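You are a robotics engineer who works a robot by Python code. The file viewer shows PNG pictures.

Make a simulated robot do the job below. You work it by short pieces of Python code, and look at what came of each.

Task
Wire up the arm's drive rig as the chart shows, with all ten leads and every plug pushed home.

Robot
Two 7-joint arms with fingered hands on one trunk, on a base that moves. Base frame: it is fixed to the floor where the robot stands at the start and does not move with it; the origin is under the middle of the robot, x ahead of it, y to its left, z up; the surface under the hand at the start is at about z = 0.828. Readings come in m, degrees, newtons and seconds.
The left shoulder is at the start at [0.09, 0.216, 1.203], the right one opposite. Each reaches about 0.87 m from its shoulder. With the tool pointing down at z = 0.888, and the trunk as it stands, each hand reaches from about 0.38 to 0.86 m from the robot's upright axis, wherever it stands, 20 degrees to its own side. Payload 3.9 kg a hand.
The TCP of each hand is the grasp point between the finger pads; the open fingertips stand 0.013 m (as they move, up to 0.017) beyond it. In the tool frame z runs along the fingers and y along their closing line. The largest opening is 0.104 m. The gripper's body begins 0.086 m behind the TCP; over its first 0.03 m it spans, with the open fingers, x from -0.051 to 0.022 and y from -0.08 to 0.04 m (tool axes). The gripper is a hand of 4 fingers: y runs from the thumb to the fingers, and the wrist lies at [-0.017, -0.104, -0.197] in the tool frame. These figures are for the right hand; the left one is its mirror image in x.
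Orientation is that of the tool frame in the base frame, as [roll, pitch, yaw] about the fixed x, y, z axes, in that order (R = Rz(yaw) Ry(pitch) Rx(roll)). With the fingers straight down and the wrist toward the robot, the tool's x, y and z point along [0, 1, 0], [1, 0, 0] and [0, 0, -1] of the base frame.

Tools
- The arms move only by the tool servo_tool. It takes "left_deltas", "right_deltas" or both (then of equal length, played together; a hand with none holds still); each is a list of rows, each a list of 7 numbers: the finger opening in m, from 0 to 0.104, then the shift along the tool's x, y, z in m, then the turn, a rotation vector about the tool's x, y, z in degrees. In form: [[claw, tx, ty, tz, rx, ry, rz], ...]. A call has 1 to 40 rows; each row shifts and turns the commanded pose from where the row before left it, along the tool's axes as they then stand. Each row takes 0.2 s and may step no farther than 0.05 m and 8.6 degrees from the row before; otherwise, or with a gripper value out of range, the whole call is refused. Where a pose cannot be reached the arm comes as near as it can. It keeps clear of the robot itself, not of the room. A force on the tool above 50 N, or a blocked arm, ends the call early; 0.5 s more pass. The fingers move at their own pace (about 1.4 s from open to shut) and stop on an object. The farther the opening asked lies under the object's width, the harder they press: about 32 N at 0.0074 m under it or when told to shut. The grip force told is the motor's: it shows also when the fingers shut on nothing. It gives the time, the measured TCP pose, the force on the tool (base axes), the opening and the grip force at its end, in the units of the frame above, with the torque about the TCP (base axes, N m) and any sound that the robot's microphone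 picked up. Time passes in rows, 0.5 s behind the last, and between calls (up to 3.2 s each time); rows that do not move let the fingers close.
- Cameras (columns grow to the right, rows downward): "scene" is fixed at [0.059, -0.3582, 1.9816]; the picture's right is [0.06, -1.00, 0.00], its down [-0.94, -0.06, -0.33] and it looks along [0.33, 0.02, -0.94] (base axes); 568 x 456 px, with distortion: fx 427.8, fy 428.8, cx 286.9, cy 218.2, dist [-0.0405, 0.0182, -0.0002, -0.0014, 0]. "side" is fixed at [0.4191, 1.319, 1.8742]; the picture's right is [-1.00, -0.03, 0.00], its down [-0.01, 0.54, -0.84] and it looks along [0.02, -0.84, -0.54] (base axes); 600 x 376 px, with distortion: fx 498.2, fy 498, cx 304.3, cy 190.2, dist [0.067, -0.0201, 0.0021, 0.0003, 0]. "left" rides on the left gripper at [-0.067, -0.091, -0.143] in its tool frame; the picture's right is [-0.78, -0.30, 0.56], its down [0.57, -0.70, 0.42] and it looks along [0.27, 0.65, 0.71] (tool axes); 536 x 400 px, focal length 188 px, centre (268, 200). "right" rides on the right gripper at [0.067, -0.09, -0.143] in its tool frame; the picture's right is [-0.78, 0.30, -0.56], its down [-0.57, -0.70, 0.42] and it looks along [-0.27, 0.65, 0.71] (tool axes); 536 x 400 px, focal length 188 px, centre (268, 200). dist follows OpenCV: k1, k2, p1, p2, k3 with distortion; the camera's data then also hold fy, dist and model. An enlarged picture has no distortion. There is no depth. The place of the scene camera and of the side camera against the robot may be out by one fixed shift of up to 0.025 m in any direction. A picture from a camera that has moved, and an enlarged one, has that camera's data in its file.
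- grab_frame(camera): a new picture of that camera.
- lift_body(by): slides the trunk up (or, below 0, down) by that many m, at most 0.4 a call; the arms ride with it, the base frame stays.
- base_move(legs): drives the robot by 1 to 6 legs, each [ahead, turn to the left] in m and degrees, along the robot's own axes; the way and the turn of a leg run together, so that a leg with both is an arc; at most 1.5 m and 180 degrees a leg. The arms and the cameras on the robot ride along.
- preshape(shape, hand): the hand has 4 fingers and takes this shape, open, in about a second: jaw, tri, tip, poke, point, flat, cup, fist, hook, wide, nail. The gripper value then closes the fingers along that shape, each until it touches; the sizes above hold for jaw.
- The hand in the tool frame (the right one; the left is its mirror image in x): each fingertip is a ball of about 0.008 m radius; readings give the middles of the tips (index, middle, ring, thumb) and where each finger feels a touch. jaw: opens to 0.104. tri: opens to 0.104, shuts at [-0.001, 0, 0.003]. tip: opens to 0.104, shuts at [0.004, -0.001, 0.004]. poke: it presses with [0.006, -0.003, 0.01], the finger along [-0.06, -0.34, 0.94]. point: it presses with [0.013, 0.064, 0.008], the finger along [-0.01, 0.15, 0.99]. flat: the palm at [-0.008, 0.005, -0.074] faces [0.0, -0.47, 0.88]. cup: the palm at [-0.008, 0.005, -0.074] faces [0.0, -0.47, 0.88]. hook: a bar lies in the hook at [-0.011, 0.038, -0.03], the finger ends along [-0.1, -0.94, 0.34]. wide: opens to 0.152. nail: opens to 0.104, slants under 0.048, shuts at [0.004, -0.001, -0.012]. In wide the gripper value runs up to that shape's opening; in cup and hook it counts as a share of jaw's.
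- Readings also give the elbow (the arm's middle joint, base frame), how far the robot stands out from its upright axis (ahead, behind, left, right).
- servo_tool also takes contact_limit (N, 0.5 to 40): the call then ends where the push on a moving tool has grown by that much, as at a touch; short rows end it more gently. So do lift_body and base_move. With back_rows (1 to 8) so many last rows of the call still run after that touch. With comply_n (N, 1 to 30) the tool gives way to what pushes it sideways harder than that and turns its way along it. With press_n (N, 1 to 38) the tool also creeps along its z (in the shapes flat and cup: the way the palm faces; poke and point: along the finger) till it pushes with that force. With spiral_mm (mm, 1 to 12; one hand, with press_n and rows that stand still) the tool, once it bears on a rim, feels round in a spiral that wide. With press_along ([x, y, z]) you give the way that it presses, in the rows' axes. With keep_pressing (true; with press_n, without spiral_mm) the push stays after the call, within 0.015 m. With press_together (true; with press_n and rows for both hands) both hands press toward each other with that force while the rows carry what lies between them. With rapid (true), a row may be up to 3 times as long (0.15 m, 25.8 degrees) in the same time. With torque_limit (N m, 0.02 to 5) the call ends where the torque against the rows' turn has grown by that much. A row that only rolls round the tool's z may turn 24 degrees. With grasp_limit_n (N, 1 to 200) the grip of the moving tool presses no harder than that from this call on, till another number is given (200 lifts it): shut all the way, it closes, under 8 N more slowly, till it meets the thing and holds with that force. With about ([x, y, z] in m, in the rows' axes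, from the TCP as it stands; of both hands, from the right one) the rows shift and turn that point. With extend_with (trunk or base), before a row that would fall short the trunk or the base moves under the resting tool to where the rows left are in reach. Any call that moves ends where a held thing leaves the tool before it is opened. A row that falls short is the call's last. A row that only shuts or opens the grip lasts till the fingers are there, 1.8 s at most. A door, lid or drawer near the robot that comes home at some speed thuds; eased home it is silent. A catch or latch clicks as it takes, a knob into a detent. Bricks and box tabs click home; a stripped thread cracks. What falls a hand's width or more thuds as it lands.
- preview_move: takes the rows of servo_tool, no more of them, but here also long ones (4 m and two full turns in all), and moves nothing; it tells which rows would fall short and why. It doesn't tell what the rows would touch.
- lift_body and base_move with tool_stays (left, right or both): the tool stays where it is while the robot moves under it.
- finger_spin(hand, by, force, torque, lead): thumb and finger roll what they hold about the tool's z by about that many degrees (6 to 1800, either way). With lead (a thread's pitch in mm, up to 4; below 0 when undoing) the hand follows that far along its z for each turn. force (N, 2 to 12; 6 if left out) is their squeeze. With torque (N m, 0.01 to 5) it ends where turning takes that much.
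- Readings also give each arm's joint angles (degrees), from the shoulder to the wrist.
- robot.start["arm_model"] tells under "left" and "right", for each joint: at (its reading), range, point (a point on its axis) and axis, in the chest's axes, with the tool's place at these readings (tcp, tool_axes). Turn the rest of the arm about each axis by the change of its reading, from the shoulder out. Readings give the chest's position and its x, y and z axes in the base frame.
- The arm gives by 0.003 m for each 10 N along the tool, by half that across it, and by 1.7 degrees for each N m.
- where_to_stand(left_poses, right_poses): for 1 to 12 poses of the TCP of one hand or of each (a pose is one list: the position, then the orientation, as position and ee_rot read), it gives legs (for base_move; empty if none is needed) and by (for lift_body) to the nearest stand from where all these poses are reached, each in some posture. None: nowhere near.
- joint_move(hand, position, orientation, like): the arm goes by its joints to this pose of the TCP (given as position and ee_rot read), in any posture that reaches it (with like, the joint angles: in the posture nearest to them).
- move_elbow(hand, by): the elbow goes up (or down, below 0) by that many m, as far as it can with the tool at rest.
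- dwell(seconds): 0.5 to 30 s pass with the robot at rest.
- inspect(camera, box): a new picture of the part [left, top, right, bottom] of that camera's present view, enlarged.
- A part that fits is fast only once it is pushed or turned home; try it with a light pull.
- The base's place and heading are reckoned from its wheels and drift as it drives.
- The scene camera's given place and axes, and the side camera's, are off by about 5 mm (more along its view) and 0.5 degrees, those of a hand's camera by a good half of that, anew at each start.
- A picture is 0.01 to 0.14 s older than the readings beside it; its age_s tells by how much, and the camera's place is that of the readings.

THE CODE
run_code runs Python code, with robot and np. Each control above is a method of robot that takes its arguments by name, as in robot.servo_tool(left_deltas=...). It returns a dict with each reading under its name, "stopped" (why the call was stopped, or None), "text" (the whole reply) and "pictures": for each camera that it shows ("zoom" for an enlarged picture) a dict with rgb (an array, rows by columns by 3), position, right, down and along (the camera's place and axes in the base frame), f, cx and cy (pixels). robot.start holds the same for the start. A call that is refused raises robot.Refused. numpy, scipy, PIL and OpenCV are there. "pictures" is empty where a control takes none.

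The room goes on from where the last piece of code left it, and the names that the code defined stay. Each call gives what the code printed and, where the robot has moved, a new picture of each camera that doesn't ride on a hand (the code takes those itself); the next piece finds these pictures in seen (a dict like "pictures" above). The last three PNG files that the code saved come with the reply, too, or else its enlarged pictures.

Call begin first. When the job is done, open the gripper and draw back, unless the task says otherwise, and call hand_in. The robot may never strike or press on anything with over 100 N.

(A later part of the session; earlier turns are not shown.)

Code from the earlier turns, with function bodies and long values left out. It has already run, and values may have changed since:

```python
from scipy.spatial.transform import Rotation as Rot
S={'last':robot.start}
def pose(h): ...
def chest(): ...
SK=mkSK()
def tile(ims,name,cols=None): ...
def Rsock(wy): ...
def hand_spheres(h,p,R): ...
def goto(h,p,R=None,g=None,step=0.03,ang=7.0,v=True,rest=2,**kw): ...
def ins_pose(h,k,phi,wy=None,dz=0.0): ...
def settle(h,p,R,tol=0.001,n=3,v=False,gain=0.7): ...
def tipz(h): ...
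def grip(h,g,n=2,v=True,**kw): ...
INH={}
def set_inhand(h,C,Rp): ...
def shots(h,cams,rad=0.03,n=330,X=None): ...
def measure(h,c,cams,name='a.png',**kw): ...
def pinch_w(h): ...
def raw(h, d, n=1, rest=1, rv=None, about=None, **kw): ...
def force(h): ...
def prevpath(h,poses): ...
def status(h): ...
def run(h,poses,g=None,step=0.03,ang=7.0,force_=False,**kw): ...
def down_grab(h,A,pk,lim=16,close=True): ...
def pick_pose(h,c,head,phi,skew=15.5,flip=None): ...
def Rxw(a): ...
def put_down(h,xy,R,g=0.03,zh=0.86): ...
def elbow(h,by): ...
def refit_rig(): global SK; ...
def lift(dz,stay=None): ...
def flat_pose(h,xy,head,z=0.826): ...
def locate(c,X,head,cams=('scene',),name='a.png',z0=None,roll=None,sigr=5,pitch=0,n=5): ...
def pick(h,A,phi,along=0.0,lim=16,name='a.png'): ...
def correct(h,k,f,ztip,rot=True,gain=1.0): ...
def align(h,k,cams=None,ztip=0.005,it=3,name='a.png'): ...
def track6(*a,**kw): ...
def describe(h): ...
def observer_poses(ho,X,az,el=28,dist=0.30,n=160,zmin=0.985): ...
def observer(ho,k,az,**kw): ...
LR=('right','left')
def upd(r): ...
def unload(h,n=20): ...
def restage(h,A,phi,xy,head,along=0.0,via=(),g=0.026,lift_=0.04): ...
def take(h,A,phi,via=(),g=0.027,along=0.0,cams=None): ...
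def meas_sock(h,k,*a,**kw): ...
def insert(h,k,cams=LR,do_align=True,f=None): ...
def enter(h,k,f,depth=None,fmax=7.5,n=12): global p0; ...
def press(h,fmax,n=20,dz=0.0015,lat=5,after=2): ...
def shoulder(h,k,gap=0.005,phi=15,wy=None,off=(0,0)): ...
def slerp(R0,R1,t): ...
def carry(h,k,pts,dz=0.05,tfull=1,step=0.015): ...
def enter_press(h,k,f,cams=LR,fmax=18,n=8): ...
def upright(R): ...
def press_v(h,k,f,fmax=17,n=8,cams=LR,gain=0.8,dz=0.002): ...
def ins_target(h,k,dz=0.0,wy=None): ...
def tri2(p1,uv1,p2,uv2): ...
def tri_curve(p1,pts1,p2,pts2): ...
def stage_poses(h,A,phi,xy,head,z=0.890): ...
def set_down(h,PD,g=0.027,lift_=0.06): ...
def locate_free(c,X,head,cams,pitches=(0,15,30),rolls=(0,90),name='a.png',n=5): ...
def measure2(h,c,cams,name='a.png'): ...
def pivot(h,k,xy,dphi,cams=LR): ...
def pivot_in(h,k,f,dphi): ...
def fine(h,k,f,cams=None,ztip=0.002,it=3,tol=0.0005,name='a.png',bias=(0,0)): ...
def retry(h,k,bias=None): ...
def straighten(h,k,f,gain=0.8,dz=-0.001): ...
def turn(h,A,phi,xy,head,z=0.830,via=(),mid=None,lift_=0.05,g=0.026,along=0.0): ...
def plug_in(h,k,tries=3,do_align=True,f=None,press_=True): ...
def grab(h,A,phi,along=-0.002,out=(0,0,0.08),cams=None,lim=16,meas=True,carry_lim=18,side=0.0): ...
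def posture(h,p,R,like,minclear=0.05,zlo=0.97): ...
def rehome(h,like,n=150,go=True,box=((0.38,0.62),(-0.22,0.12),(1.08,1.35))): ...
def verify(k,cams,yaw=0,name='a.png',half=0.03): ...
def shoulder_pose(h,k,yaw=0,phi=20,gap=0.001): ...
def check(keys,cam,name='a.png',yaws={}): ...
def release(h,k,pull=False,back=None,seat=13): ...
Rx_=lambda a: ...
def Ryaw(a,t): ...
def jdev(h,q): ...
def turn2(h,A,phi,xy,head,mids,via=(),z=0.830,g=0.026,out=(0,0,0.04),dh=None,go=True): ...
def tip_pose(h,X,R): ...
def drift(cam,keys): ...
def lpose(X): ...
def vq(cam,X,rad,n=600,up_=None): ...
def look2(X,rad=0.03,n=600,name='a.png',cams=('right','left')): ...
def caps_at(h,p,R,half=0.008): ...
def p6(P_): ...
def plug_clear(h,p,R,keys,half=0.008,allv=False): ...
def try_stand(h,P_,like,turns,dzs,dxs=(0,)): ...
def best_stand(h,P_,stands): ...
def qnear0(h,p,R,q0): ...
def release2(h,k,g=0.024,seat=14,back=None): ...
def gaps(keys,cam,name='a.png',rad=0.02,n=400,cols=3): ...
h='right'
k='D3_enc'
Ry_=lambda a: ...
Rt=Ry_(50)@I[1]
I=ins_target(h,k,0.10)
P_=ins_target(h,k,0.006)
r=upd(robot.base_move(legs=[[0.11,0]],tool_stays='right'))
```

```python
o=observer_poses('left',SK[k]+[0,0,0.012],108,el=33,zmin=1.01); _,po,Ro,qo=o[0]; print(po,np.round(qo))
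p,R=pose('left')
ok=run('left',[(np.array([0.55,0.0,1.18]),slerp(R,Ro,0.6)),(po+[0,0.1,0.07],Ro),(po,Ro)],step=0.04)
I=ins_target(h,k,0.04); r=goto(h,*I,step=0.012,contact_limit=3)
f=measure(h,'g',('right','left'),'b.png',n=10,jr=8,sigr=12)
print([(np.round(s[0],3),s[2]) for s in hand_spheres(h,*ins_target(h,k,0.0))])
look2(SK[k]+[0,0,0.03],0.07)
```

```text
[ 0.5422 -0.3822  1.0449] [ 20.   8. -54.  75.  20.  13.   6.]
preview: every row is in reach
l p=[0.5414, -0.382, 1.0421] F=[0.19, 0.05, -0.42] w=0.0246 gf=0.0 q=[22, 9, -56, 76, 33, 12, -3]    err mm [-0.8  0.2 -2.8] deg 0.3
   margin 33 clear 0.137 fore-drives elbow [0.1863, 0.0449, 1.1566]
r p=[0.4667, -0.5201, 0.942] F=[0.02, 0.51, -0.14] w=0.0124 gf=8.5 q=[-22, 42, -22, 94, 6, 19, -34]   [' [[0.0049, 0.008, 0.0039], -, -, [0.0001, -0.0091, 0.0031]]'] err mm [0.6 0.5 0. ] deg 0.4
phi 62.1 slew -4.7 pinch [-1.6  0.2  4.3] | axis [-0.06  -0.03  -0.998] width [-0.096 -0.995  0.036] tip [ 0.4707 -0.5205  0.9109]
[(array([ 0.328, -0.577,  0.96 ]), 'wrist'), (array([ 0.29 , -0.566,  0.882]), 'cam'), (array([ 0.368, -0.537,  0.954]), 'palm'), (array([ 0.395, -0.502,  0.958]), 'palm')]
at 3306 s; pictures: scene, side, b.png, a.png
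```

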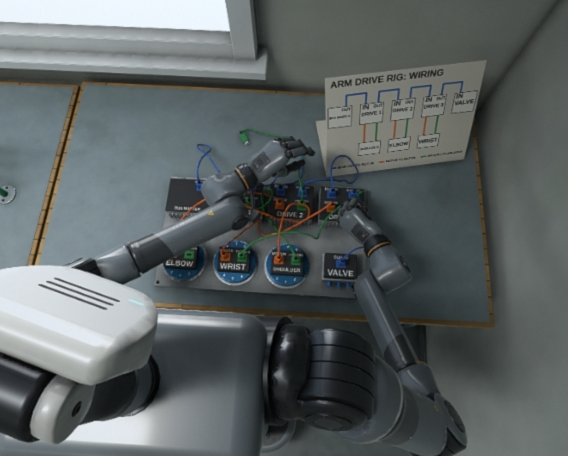

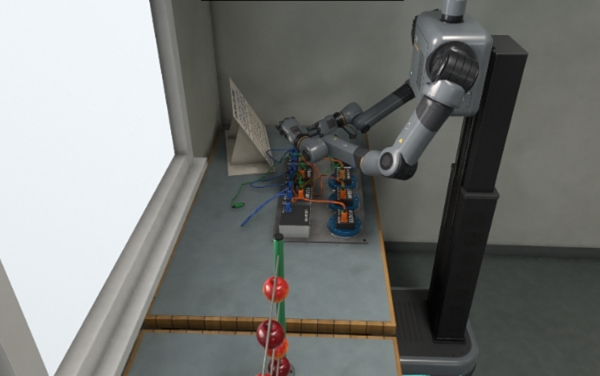

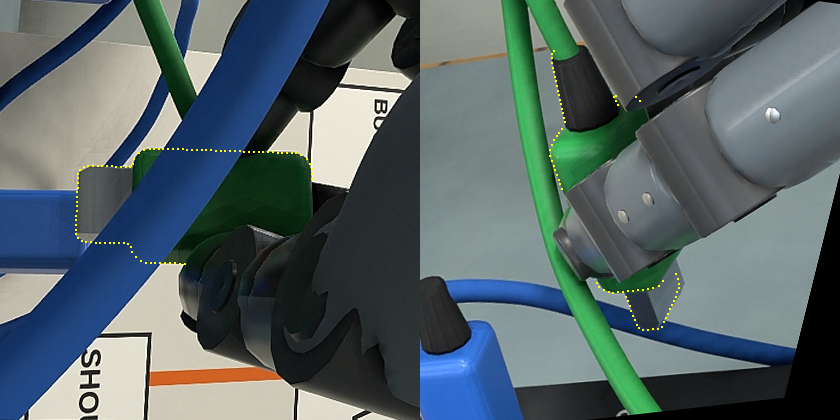

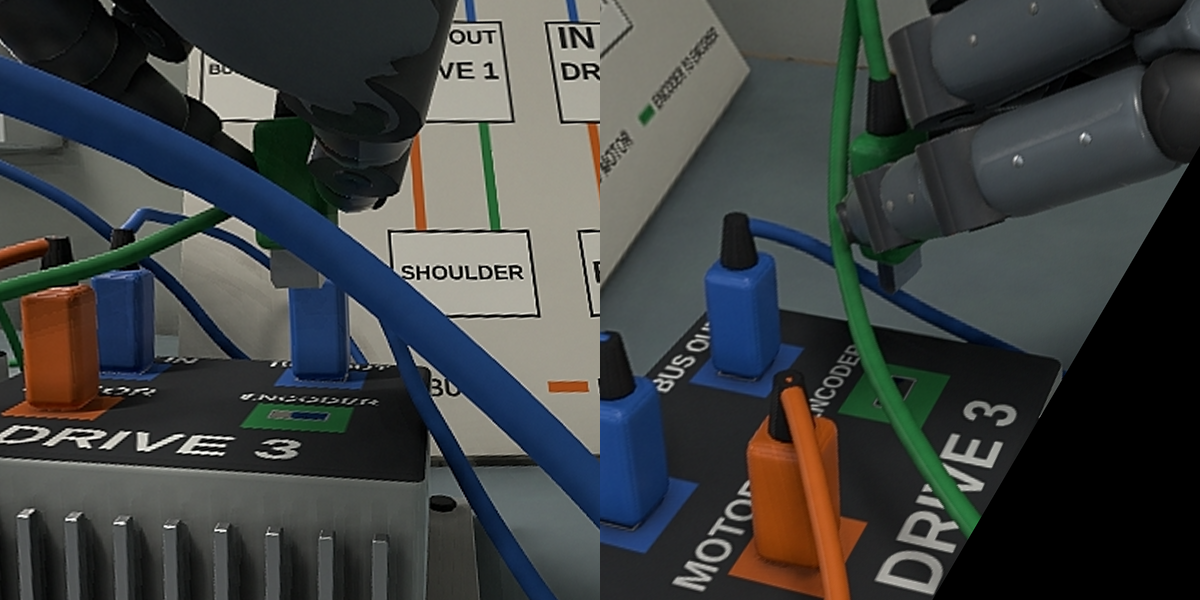

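```python
grip(h,0.0,n=1,grasp_limit_n=15,v=False)
I=ins_target(h,k,0.02); r=goto(h,I[0]+[0.002,0,0],I[1],step=0.005,contact_limit=3)
f=meas_sock(h,k,LR,'b.png',jr=5)
look2(SK[k]+[0,0,0.018],0.04)
```

```text
r p=[0.4662, -0.522, 0.92] F=[-0.08, 0.15, -0.04] w=0.0105 gf=6.9 q=[-17, 43, -27, 84, 7, 31, -34]   [' [[0.0056, 0.0073, 0.0049], -, -, [-0.0004, -0.0095, 0.0032]]'] err mm [-0.9 -0.2  0.2] deg 0.4
phi 63.5 slew -4.4 pinch [-2.7 -0.5  5.1]  | tip [ 1.2 -0.1  9.4] tilt [-1.2  0.4] yaw err -0.6 gap 18.4 sc 126
at 3313 s; pictures: scene, side, b.png, a.png
```

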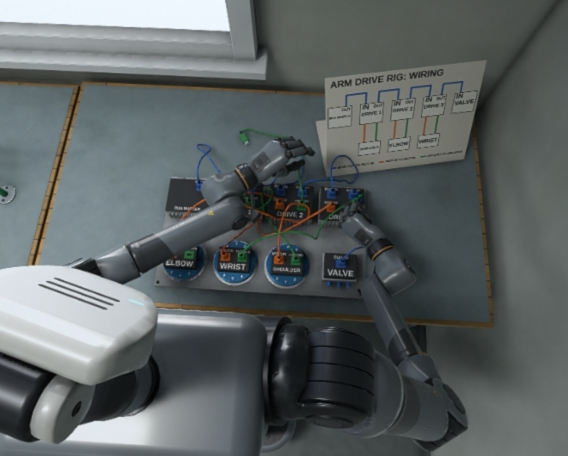

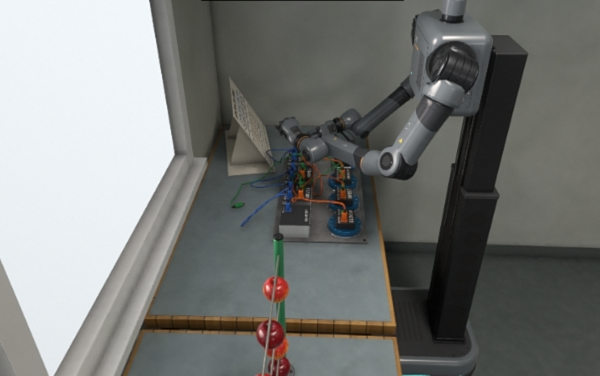

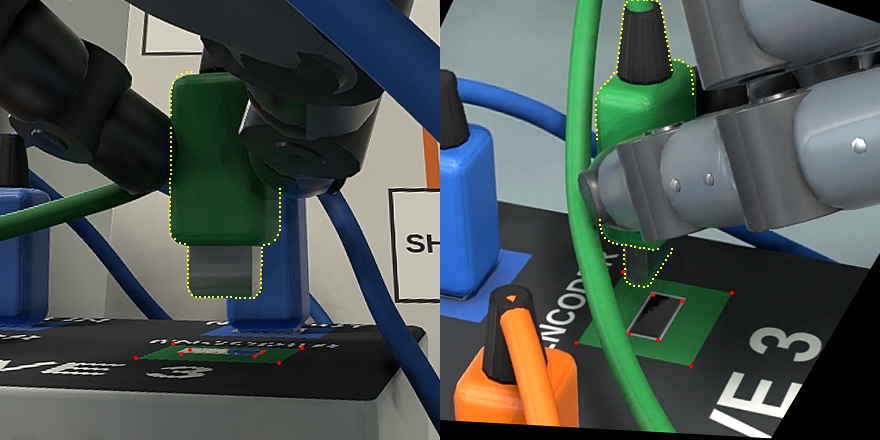

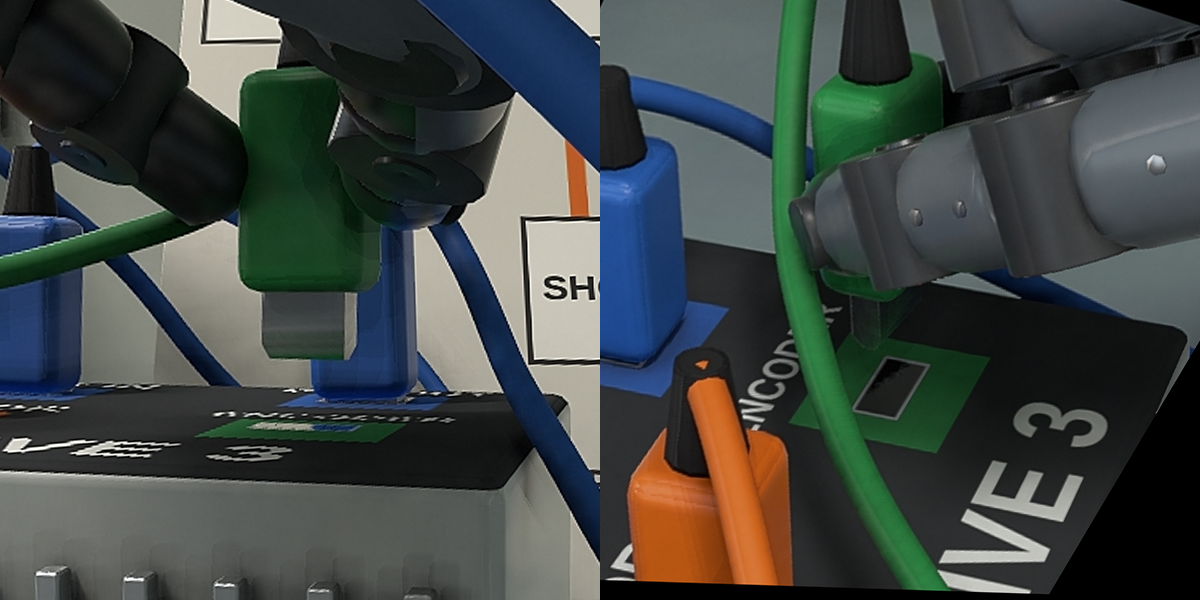

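```python
f=fine(h,k,f,LR,it=5,bias=(0,0.0003),name='a.png'); print(force(h))
f,ok=plug_in(h,k,do_align=False,f=f); print(ok,force(h))
```

```text
phi 64.0 slew -4.4 pinch [-3.7 -0.9  4.4]  | tip [-0.5  0.1  1.5] tilt [-1.7  0.4] yaw err -1.5 gap 10.4 sc 120 
phi 64.8 slew -4.3 pinch [-3.6 -1.6  5.5]  | tip [-0.2  0.2  1.3] tilt [-2.6  0.5] yaw err -0.7 gap 10.3 sc 122 
[-0.26 -0.2   0.33]
enter -0.2:0.1(0,0)t-2 -0.1:0.7(-0,1)t-2 -3.1:1.8(-0,-0)t-3 -2.9:3.1(-1,0)t-4 -4.3:4.0(-1,2)t-5 -4.8:6.2(-1,2)t-5
phi 65.5 slew -10.6 pinch [-1.3 -2.2  6.7]  | tip [ 0.  -1.1 -1.7] tilt [-4.  -5.5] yaw err 0.0 gap 7.1 sc 91 
rim
phi 65.8 slew -8.1 pinch [-1.9 -2.   6.3]  | tip [ 0.2 -3.5 -0.2] tilt [-4.2 -3.2] yaw err 0.2 gap 8.7 sc 102 
phi 66.9 slew -7.2 pinch [-3.7 -1.3  5.6]  | tip [-0.5  0.2  3.8] tilt [-0.6  1.3] yaw err -0.6 gap 12.8 sc 121  NOPATCH
phi 66.5 slew -6.8 pinch [-3.  -0.7  5.3]  | tip [-0.   0.7  1.4] tilt [-0.1  1.7] yaw err -0.9 gap 10.4 sc 117  NOPATCH
enter 0.3:0.5(0,0)t-4 0.7:0.5(0,0)t-4 -1.5:1.4(-0,-1)t-4 -2.6:2.0(-0,0)t-4 -4.2:3.0(-1,2)t-3 -4.7:3.8(-1,2)t-5 -6.0:5.2(-2,2)t-5
phi 64.9 slew -10.4 pinch [-0.4 -0.4  5.7]  | tip [ 0.  -0.9 -3.2] tilt [ 1. -2.] yaw err -1.1 gap 5.8 sc 84  NOPATCH
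  d [ 0.3 -0.7 -2. ] F [-2.3  2.5  8.2] phi 65.0 slew -11.4 pinch [-0.9 -0.7  5.3]  | tip [-0.1 -0.7 -3. ] tilt [ 0.9 -2.9] yaw err 0.0 gap 5.9 sc 85  NOPATCH
  d [ 0.3 -1.  -2. ] F [-3.3  4.  11.6] phi 65.5 slew -13.9 pinch [-0.3 -0.7  6.5]  | tip [-0.1 -0.9 -3.7] tilt [ 0.2 -5.2] yaw err 0.9 gap 5.2 sc 84  NOPATCH
  d [ 0.1 -1.7 -2. ] F [-3.2  6.8 11.4] phi 66.1 slew -13.9 pinch [0.4 1.1 6.4]  | tip [-0.1 -1.  -3.8] tilt [-0.3 -5. ] yaw err 1.5 gap 5.1 sc 82  NOPATCH
side force
False [-3.17  6.83 11.42]
at 3334 s; pictures: scene, side, a.png, b.png
```

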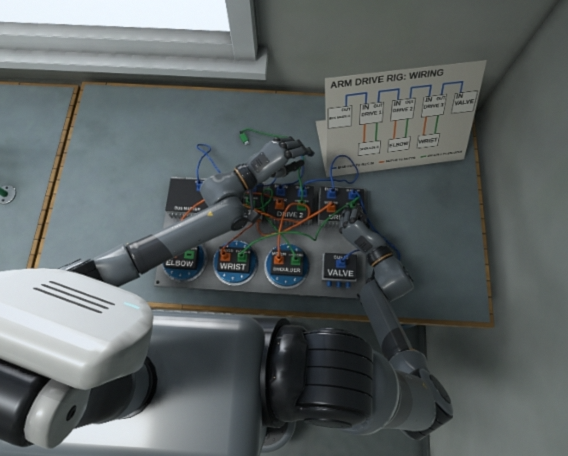

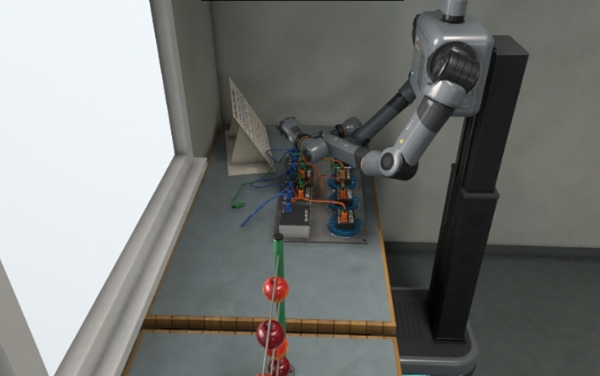

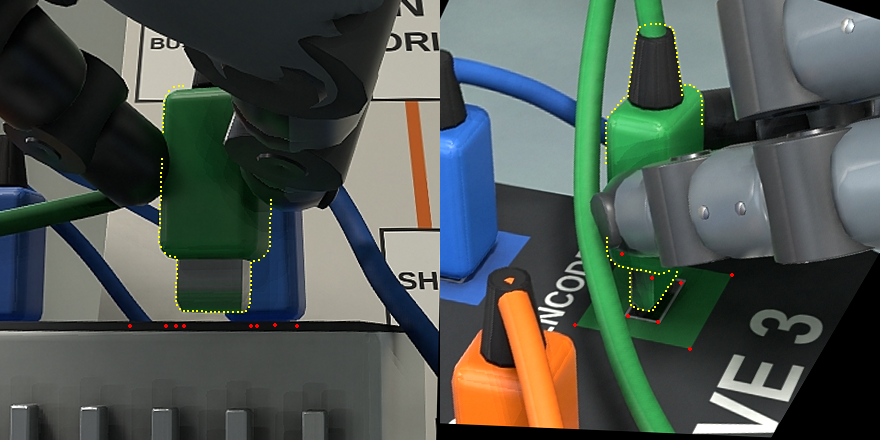

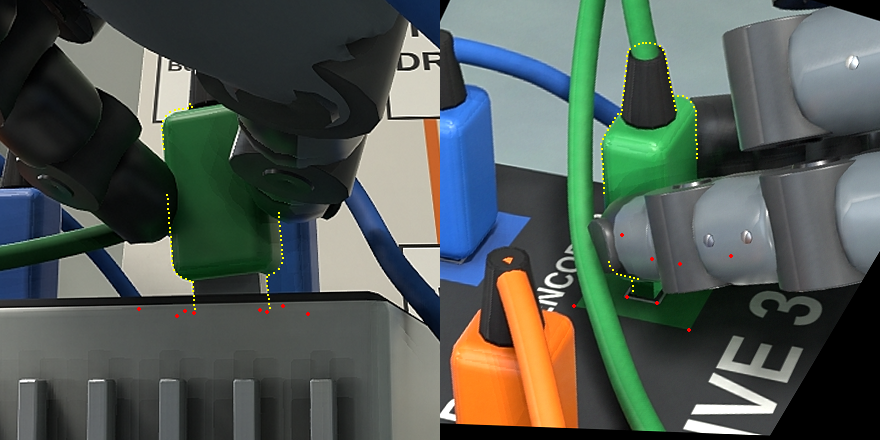

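```python
raw(h,[-0.0005,0.002,0.003],2,2); print(force(h))
f=meas_sock(h,k,LR,'a.png',jr=4,jp=0.0015)
f=straighten(h,k,f,gain=1.0,dz=0.0)
print(S['last']['right_fingertips'],[(np.round(s[0],3),s[2]) for s in hand_spheres(h,*pose(h))])
```

```text
[-2.24  5.19  8.09]
phi 65.5 slew -13.5 pinch [0.  1.  6.5]  | tip [-0.  -0.8 -3.9] tilt [ 0.1 -4.8] yaw err 1.7 gap 5.0 sc 79  NOPATCH
straighten F [-1.58  5.46  7.18]
phi 65.2 slew -12.8 pinch [-0.9 -0.5  5.8]  | tip [ 0.1 -0.8 -4.2] tilt [0.7 0.4] yaw err 2.2 gap 4.8 sc 78  NOPATCH
[[0.0087, 0.0131, 0.0058], [-0.011, -0.0018, -0.0571], [-0.0303, -0.0038, -0.0653], [-0.006, -0.011, 0.0021]] [(array([ 0.321, -0.585,  0.944]), 'wrist'), (array([ 0.29 , -0.563,  0.865]), 'cam'), (array([ 0.361, -0.544,  0.947]), 'palm'), (array([ 0.388, -0.51 ,  0.958]), 'palm')]
at 3335 s; pictures: scene, side, a.png, b.png
```

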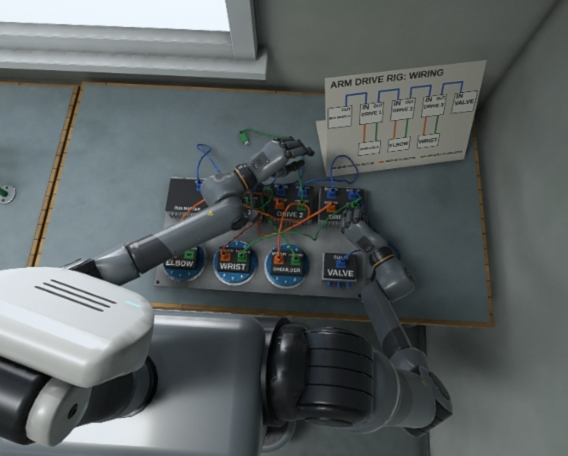

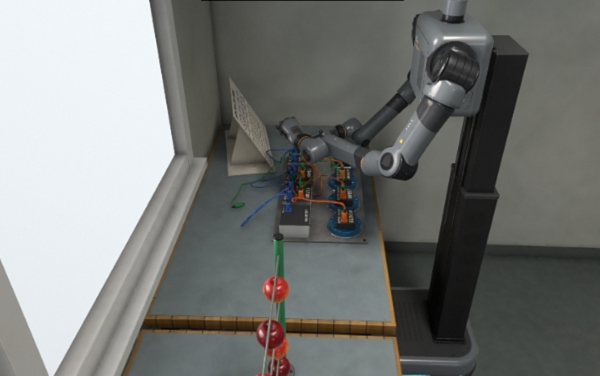

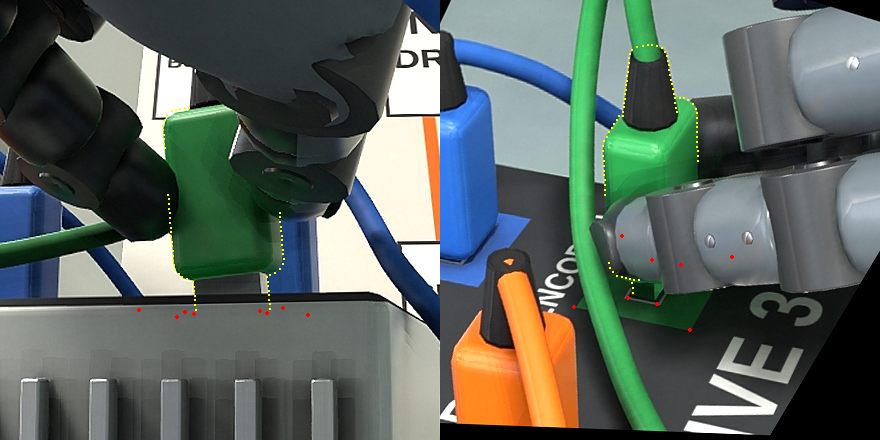

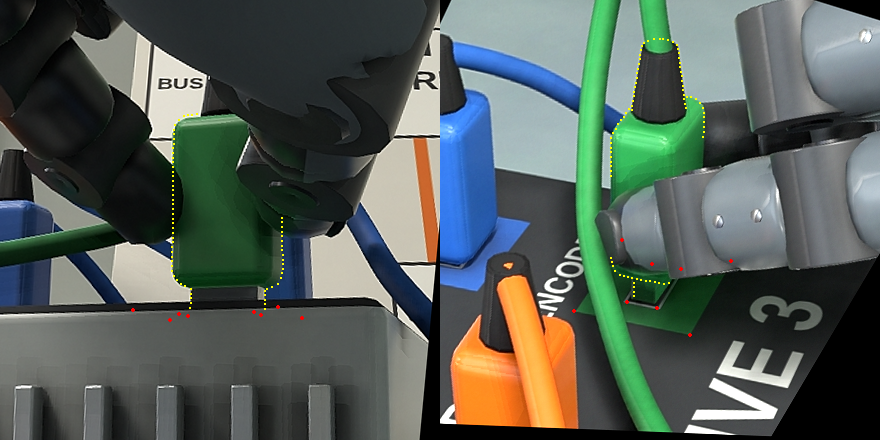

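```python
raw(h,[-0.0003,0.0015,0.0],2,2); print(force(h))
s=press(h,16,n=8,lat=4.5); print(s,force(h))
look2(SK[k]+[0,0,0.014],0.03)
```

```text
[-1.17  2.94  7.47]
press -0.5:10(-2,3) -0.7:11(-2,3) -2.3:12(-2,3) -3.1:13(-2,4) -4.4:14(-3,3) -5.6:15(-2,3) -6.7:16(-2,1) -8.0:18(-3,2)
False [-2.51  1.79 18.1 ]
at 3342 s; pictures: scene, side, a.png
```

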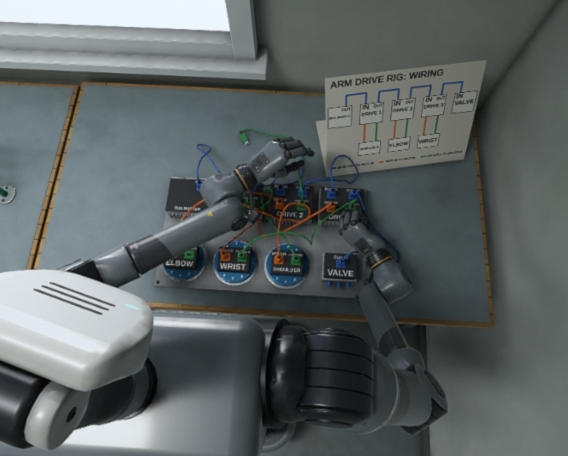

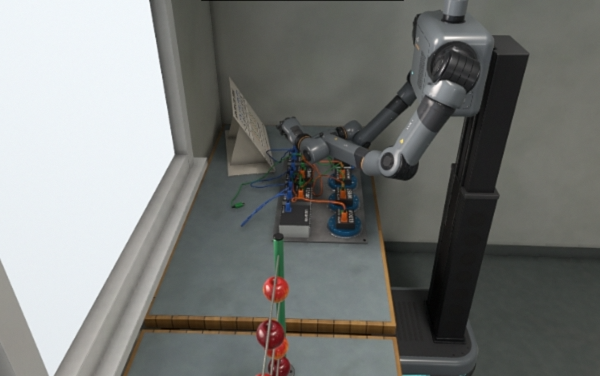

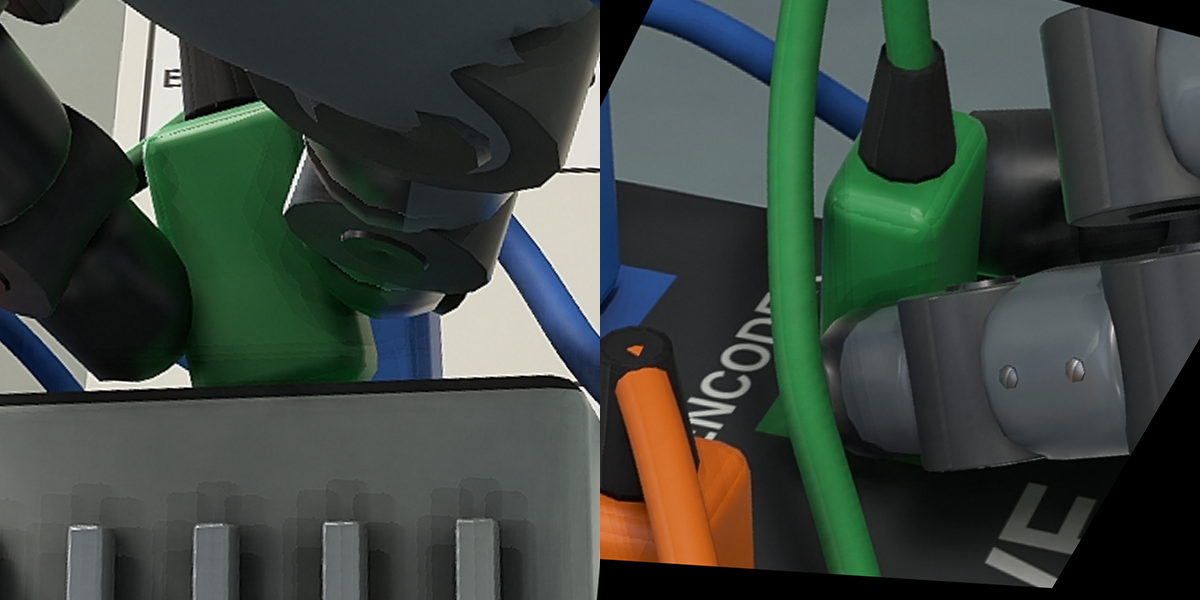

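```python
for i in range(6):
    F=force(h)
    if F[2]<4: break
    raw(h,[0,0,0.0015],1,2); print(np.round(force(h),1))
Rg=Rot.from_euler('x',-11,degrees=True).as_matrix()@upright(f['R']); 
set_inhand(h,SK[k]+[0,0.003,0.019],Rg); print(Rg[:,0])
f=meas_sock(h,k,LR,'b.png',jr=8,jp=0.002,n=14,sigr=12)
look2(SK[k]+[0,0,0.014],0.03)
```

```text
[-2.   1.2 15.7]
[-1.8  1.1 12.5]
[-1.5  1.9  8.9]
[-0.   2.2  6.7]
[-0.2  2.5  5. ]
[0.2 2.9 3. ]
[ 0.     -0.1908 -0.9816]
phi 58.9 slew -20.5 pinch [ 5.  -4.7 11.5]  | tip [ 5.9  1.  -3.8] tilt [ 4.9 -8.3] yaw err 26.1 gap 4.8 sc 53  NOPATCH
at 3347 s; pictures: scene, side, b.png, a.png
```

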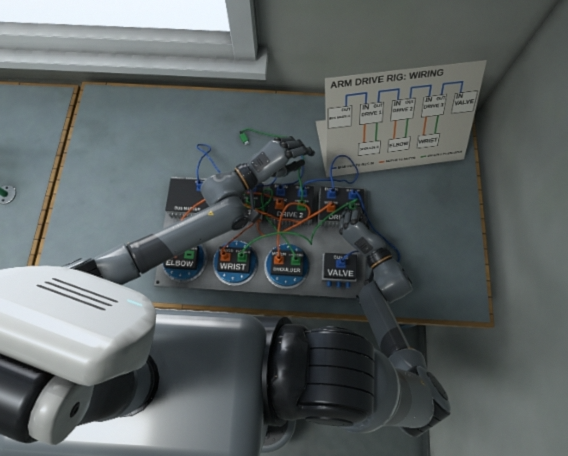

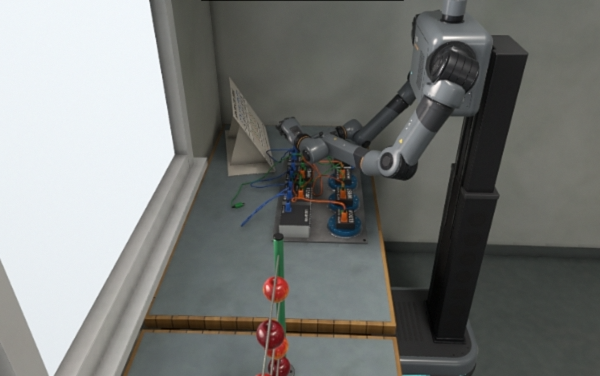

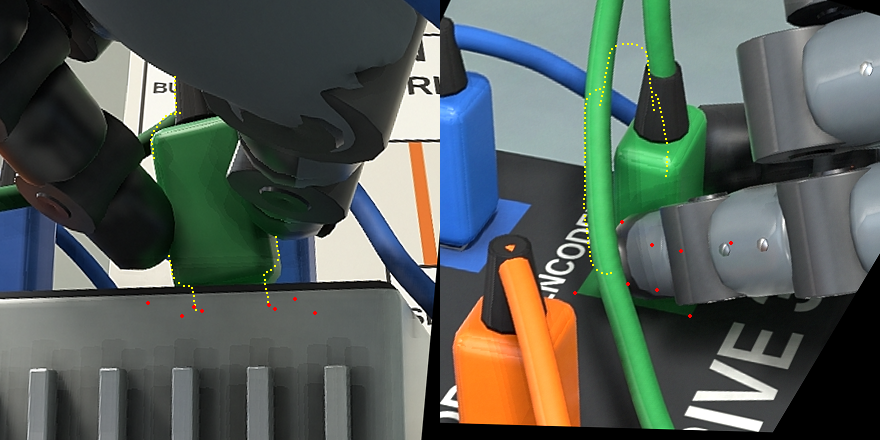

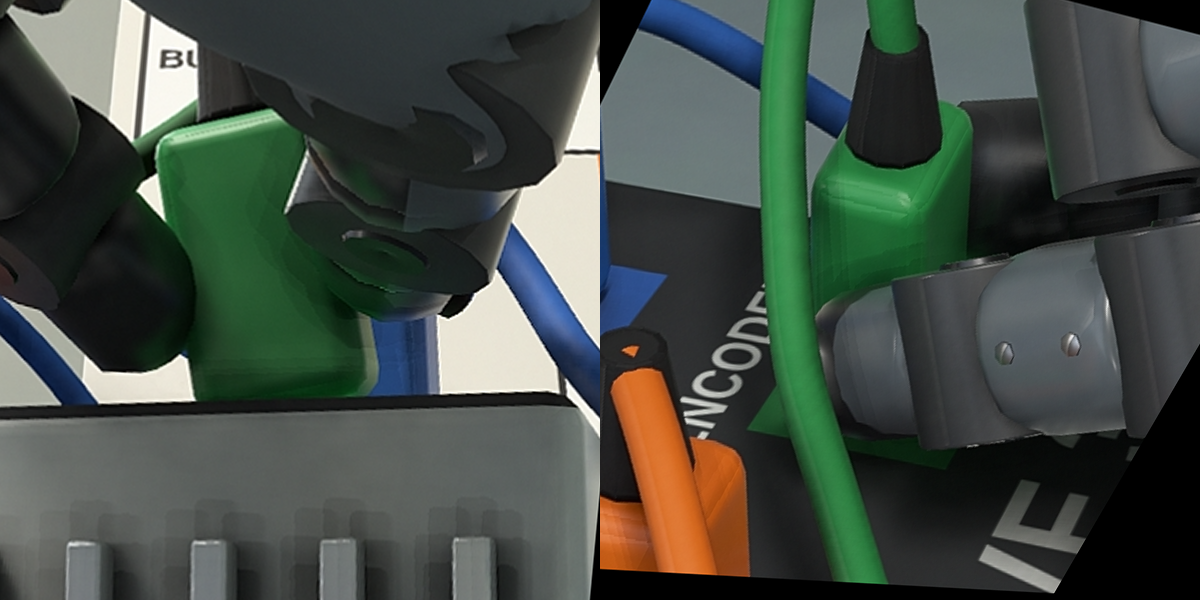

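```python
sh=np.array([-0.0035,-0.001,0.0]); print(f['sh'])
tipw=np.array([pinch_w(h)[0],pinch_w(h)[1]-0.002,SK[k][2]-0.003])
raw(h,[0,0,0],4,2,rv=[7.5,0,0],about=tipw); print(force(h))
raw(h,[0,0.001,-0.001],1,2); print(force(h))
look2(SK[k]+[0,0,0.014],0.03)
```

```text
[0. 0. 0.]
[-0.41  4.05  2.75]
[-0.31  2.86  3.74]
at 3349 s; pictures: scene, side, a.png
```

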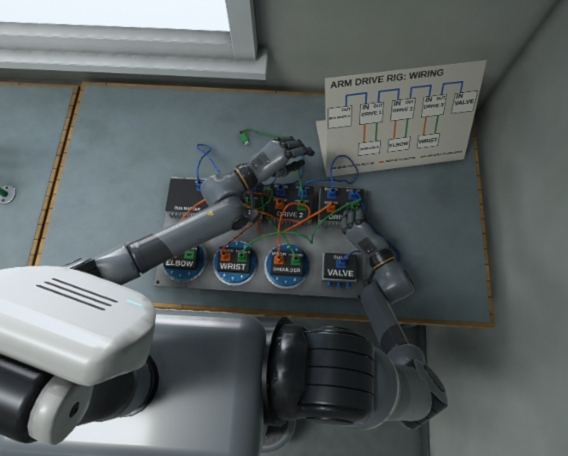

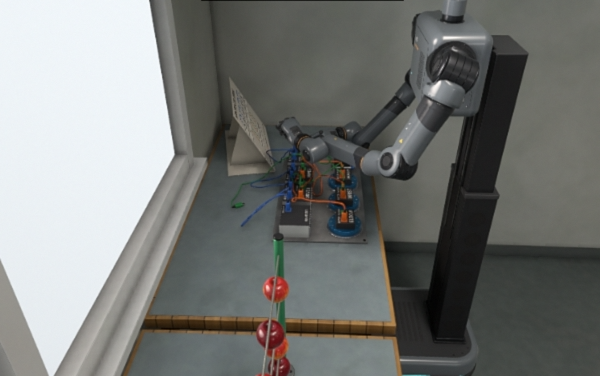

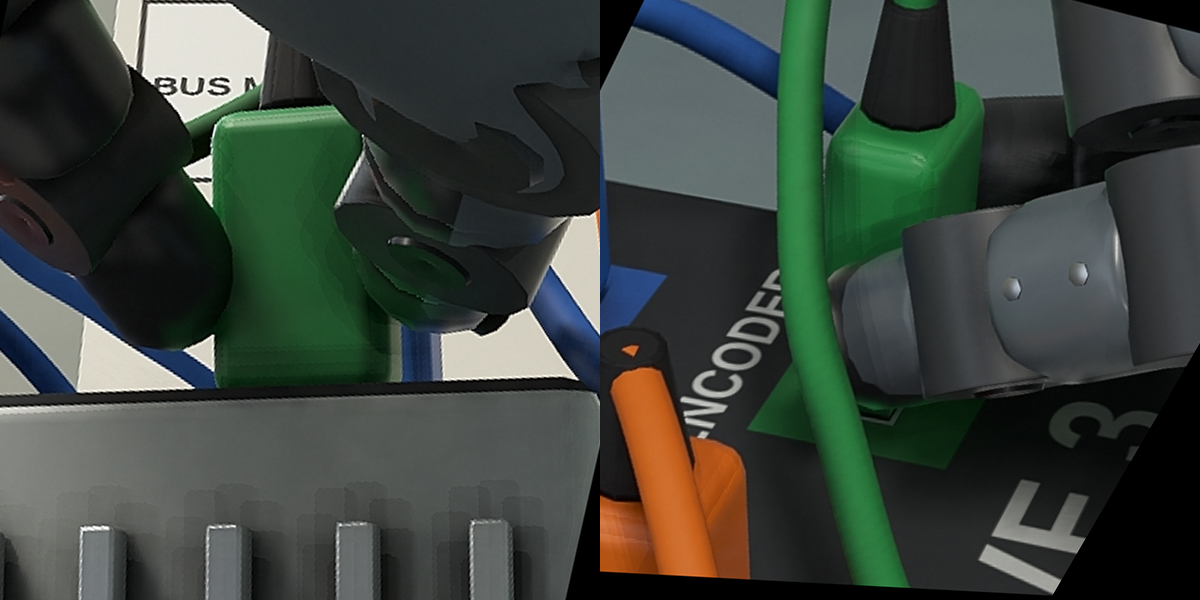

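```python
raw(h,[0,0.0015,0.001],1,2); print(force(h))
grip(h,0.03,n=2,v=False); print(force(h))
T_=ins_pose(h,k,46,dz=0.0045+0.004); T_=(T_[0]+[-0.001,0,0],T_[1]); p,R=pose(h)
print(p,T_[0],np.degrees(Rot.from_matrix(T_[1]@R.T).as_rotvec()))
look2(SK[k]+[0,0,0.014],0.035,name='b.png')
r=goto(h,*T_,step=0.002,ang=3,contact_limit=2); settle(h,*T_)
look2(SK[k]+[0,0,0.014],0.035)
```

```text
[0.83 1.79 2.59]
[ 0.8  -0.33  3.98]
[ 0.4615 -0.524   0.9012] [ 0.47   -0.5215  0.9069] [-18.2203  20.2052  11.5375]
r p=[0.4637, -0.5246, 0.9051] F=[-1.0, -1.0, 9.7] w=0.0291 gf=0.1 q=[-11, 40, -32, 69, 11, 50, -28] STOP stopped in row 3 (right hand): the force on the tool changed by as much as was asked; the   [' [-, -, -, [0.0064, -0.027, 0.0131]]'] err mm [-6.3 -3.1 -1.8] deg 27.2
at 3356 s; pictures: scene, side, b.png, a.png
```

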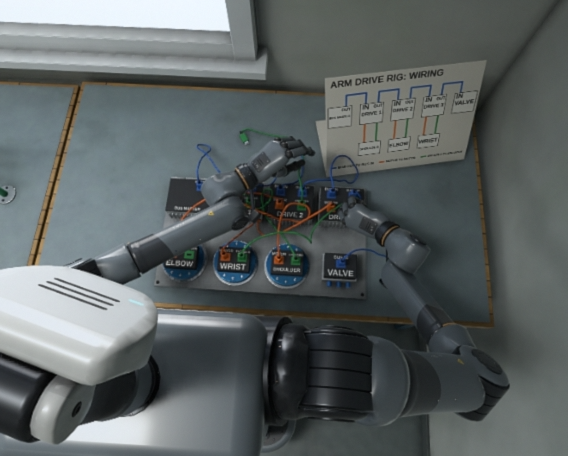

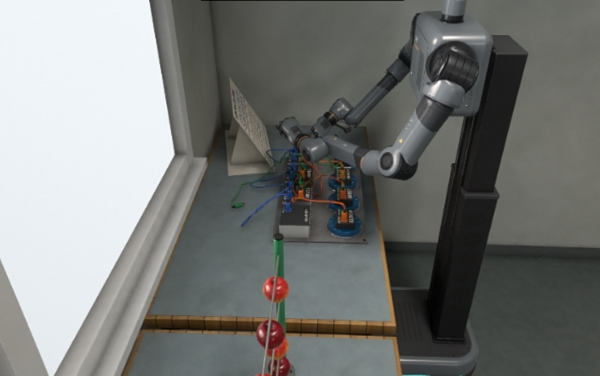

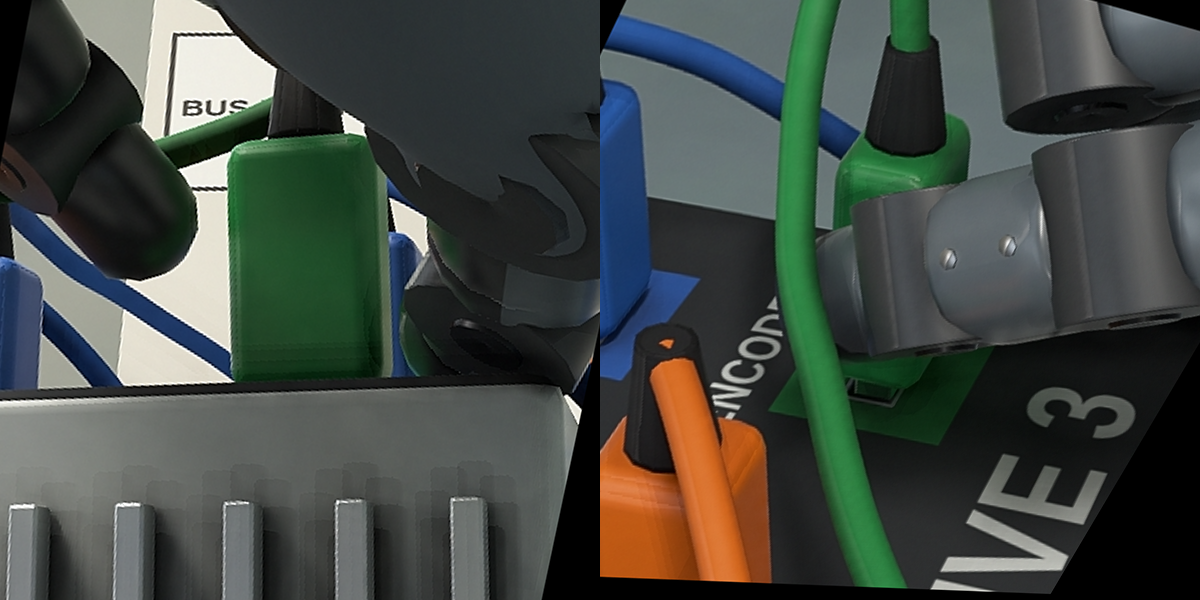

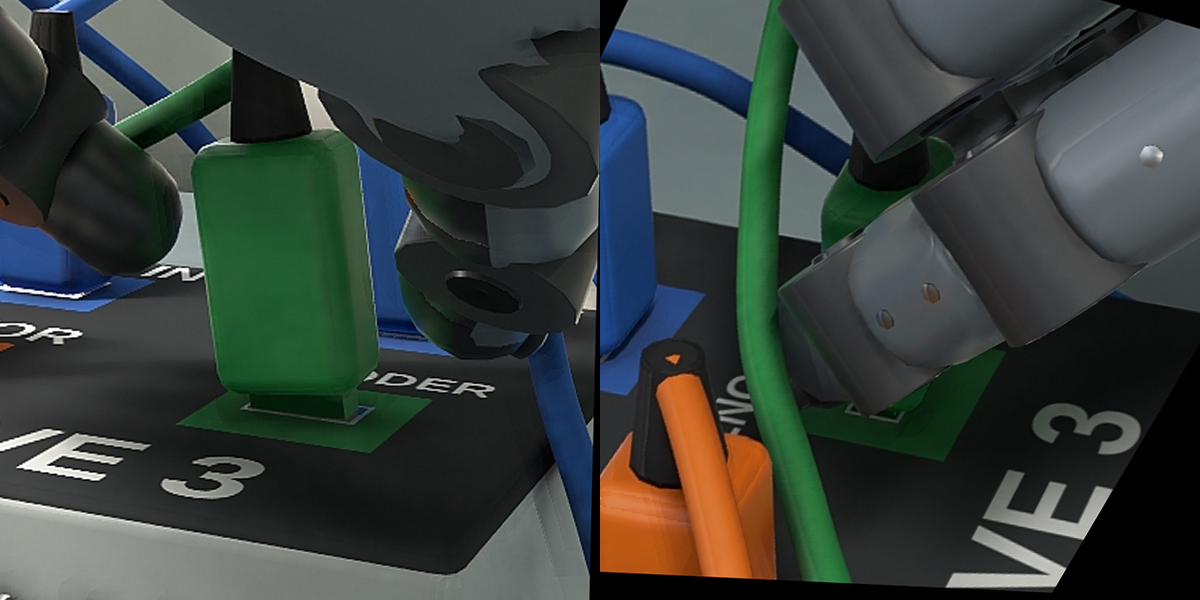

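```python
print(tipz(h),force(h))
grip(h,0.0,n=2,grasp_limit_n=8,v=False); grip(h,0.0,n=1,grasp_limit_n=16,v=False); print(tipz(h),force(h))
set_inhand(h,SK[k]+[-0.001,0.001,0.0195],upright(f['R']) if False else Rsock(-90 if INH[h][1][1,1]<0 else 90))
f=meas_sock(h,k,LR,'b.png',jr=5,jp=0.0015,n=12)
look2(SK[k]+[0,0,0.014],0.035)
```

```text
[[ 0.4699 -0.4979  0.9022]
 [ 0.4669 -0.5428  0.8997]] [-0.1  -0.18  0.35]
[[ 0.4692 -0.5041  0.9008]
 [ 0.47   -0.5331  0.9032]] [-0.11  1.13 -0.06]
phi 45.8 slew -6.5 pinch [-4.5 -0.1  2.1]  | tip [ 0.2 -0.4 -5.8] tilt [ 0.6 -5.9] yaw err 7.5 gap 3.1 sc 62
at 3358 s; pictures: scene, side, b.png, a.png
```

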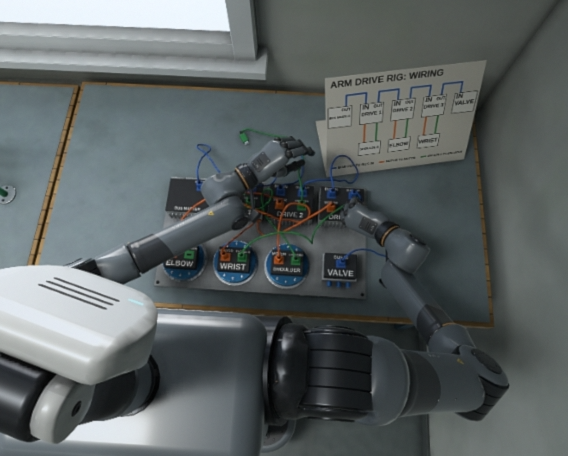

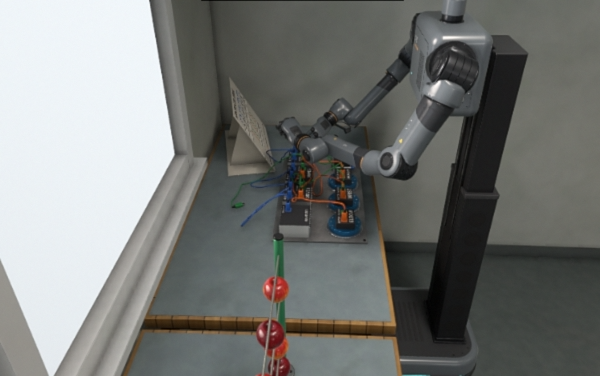

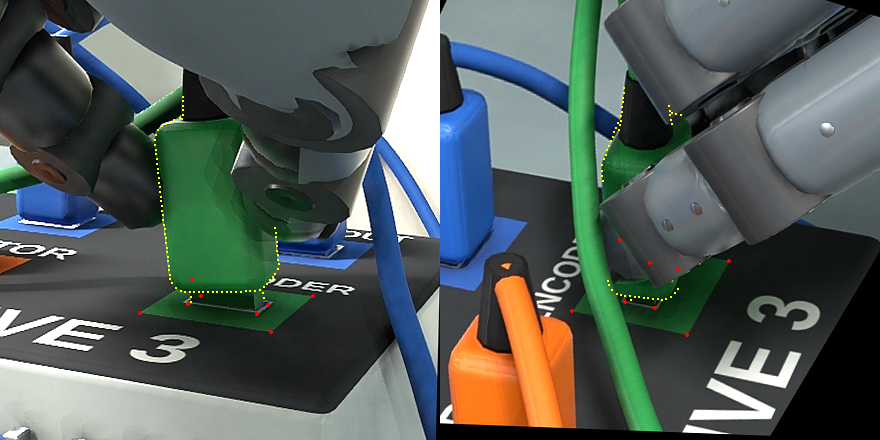

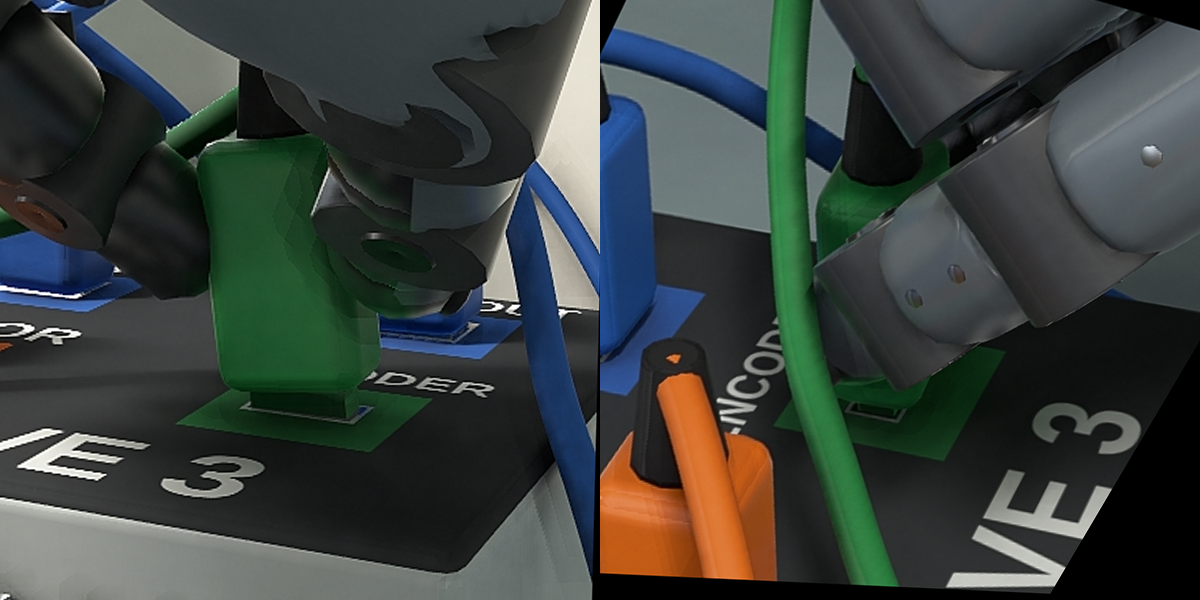

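```python
f=straighten(h,k,f,gain=1.2,dz=-0.0005)
f,ok=press_v(h,k,f,fmax=16,n=7); print(ok,force(h))
look2(SK[k]+[0,0,0.014],0.035)
```

```text
straighten F [-0.6   2.95  0.  ]
phi 44.8 slew -7.4 pinch [-3.6  0.4  2.6]  | tip [ 0.8 -0.  -6. ] tilt [0.6 0.1] yaw err 9.3 gap 3.0 sc 64 
  d [ 0.2  0.  -2. ] F [-1.1  2.5  3.4] phi 44.4 slew -7.7 pinch [-4.8  0.4  2.4]  | tip [ 1.3  0.2 -5.9] tilt [ 1.1 -0.1] yaw err 9.5 gap 3.1 sc 67 
  d [ 0.4 -0.  -2. ] F [-1.5  2.3  4.9] phi 44.0 slew -8.0 pinch [-3.5  1.4  2.3]  | tip [ 2.3  0.7 -6.6] tilt [ 1.6 -0.4] yaw err 9.4 gap 2.4 sc 67 
  d [ 0.6 -0.2 -2. ] F [-2.4  2.2  8.1] phi 47.1 slew -10.9 pinch [-2.5  0.9  3.3]  | tip [ 1.3  0.2 -6.4] tilt [-1.5 -3.3] yaw err 10.0 gap 2.6 sc 78 
  d [-0.6 -1.3 -2. ] F [-1.8  3.6  9.8] phi 47.0 slew -11.0 pinch [-3.7  2.   2.6]  | tip [ 0.9 -0.  -6.2] tilt [-1.4 -3.3] yaw err 9.0 gap 2.7 sc 77 
  d [-0.5 -1.3 -2. ] F [-2.1  4.6 12.2] phi 46.7 slew -11.7 pinch [-1.6  1.6  3.4]  | tip [ 1.1  0.1 -6.6] tilt [-1.  -3.9] yaw err 11.2 gap 2.3 sc 79 
  d [-0.4 -1.4 -2. ] F [-1.8  4.8 12.1] phi 46.3 slew -11.7 pinch [1.  2.6 2.3]  | tip [ 0.6 -0.3 -7.2] tilt [-0.4 -3.9] yaw err 12.8 gap 1.7 sc 73 
   SOUND 3365.7 ['heard: snap']
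  d [-0.1 -1.3 -2. ] F [-2.4  5.8 12.2] phi 46.7 slew -8.7 pinch [1.2 2.4 3.9]  | tip [ 0.5 -0.2 -8.8] tilt [-0.9 -0.7] yaw err 13.2 gap 0.2 sc 60 
True [-2.57  5.09 13.52]
at 3367 s; pictures: scene, side, b.png, a.png
```

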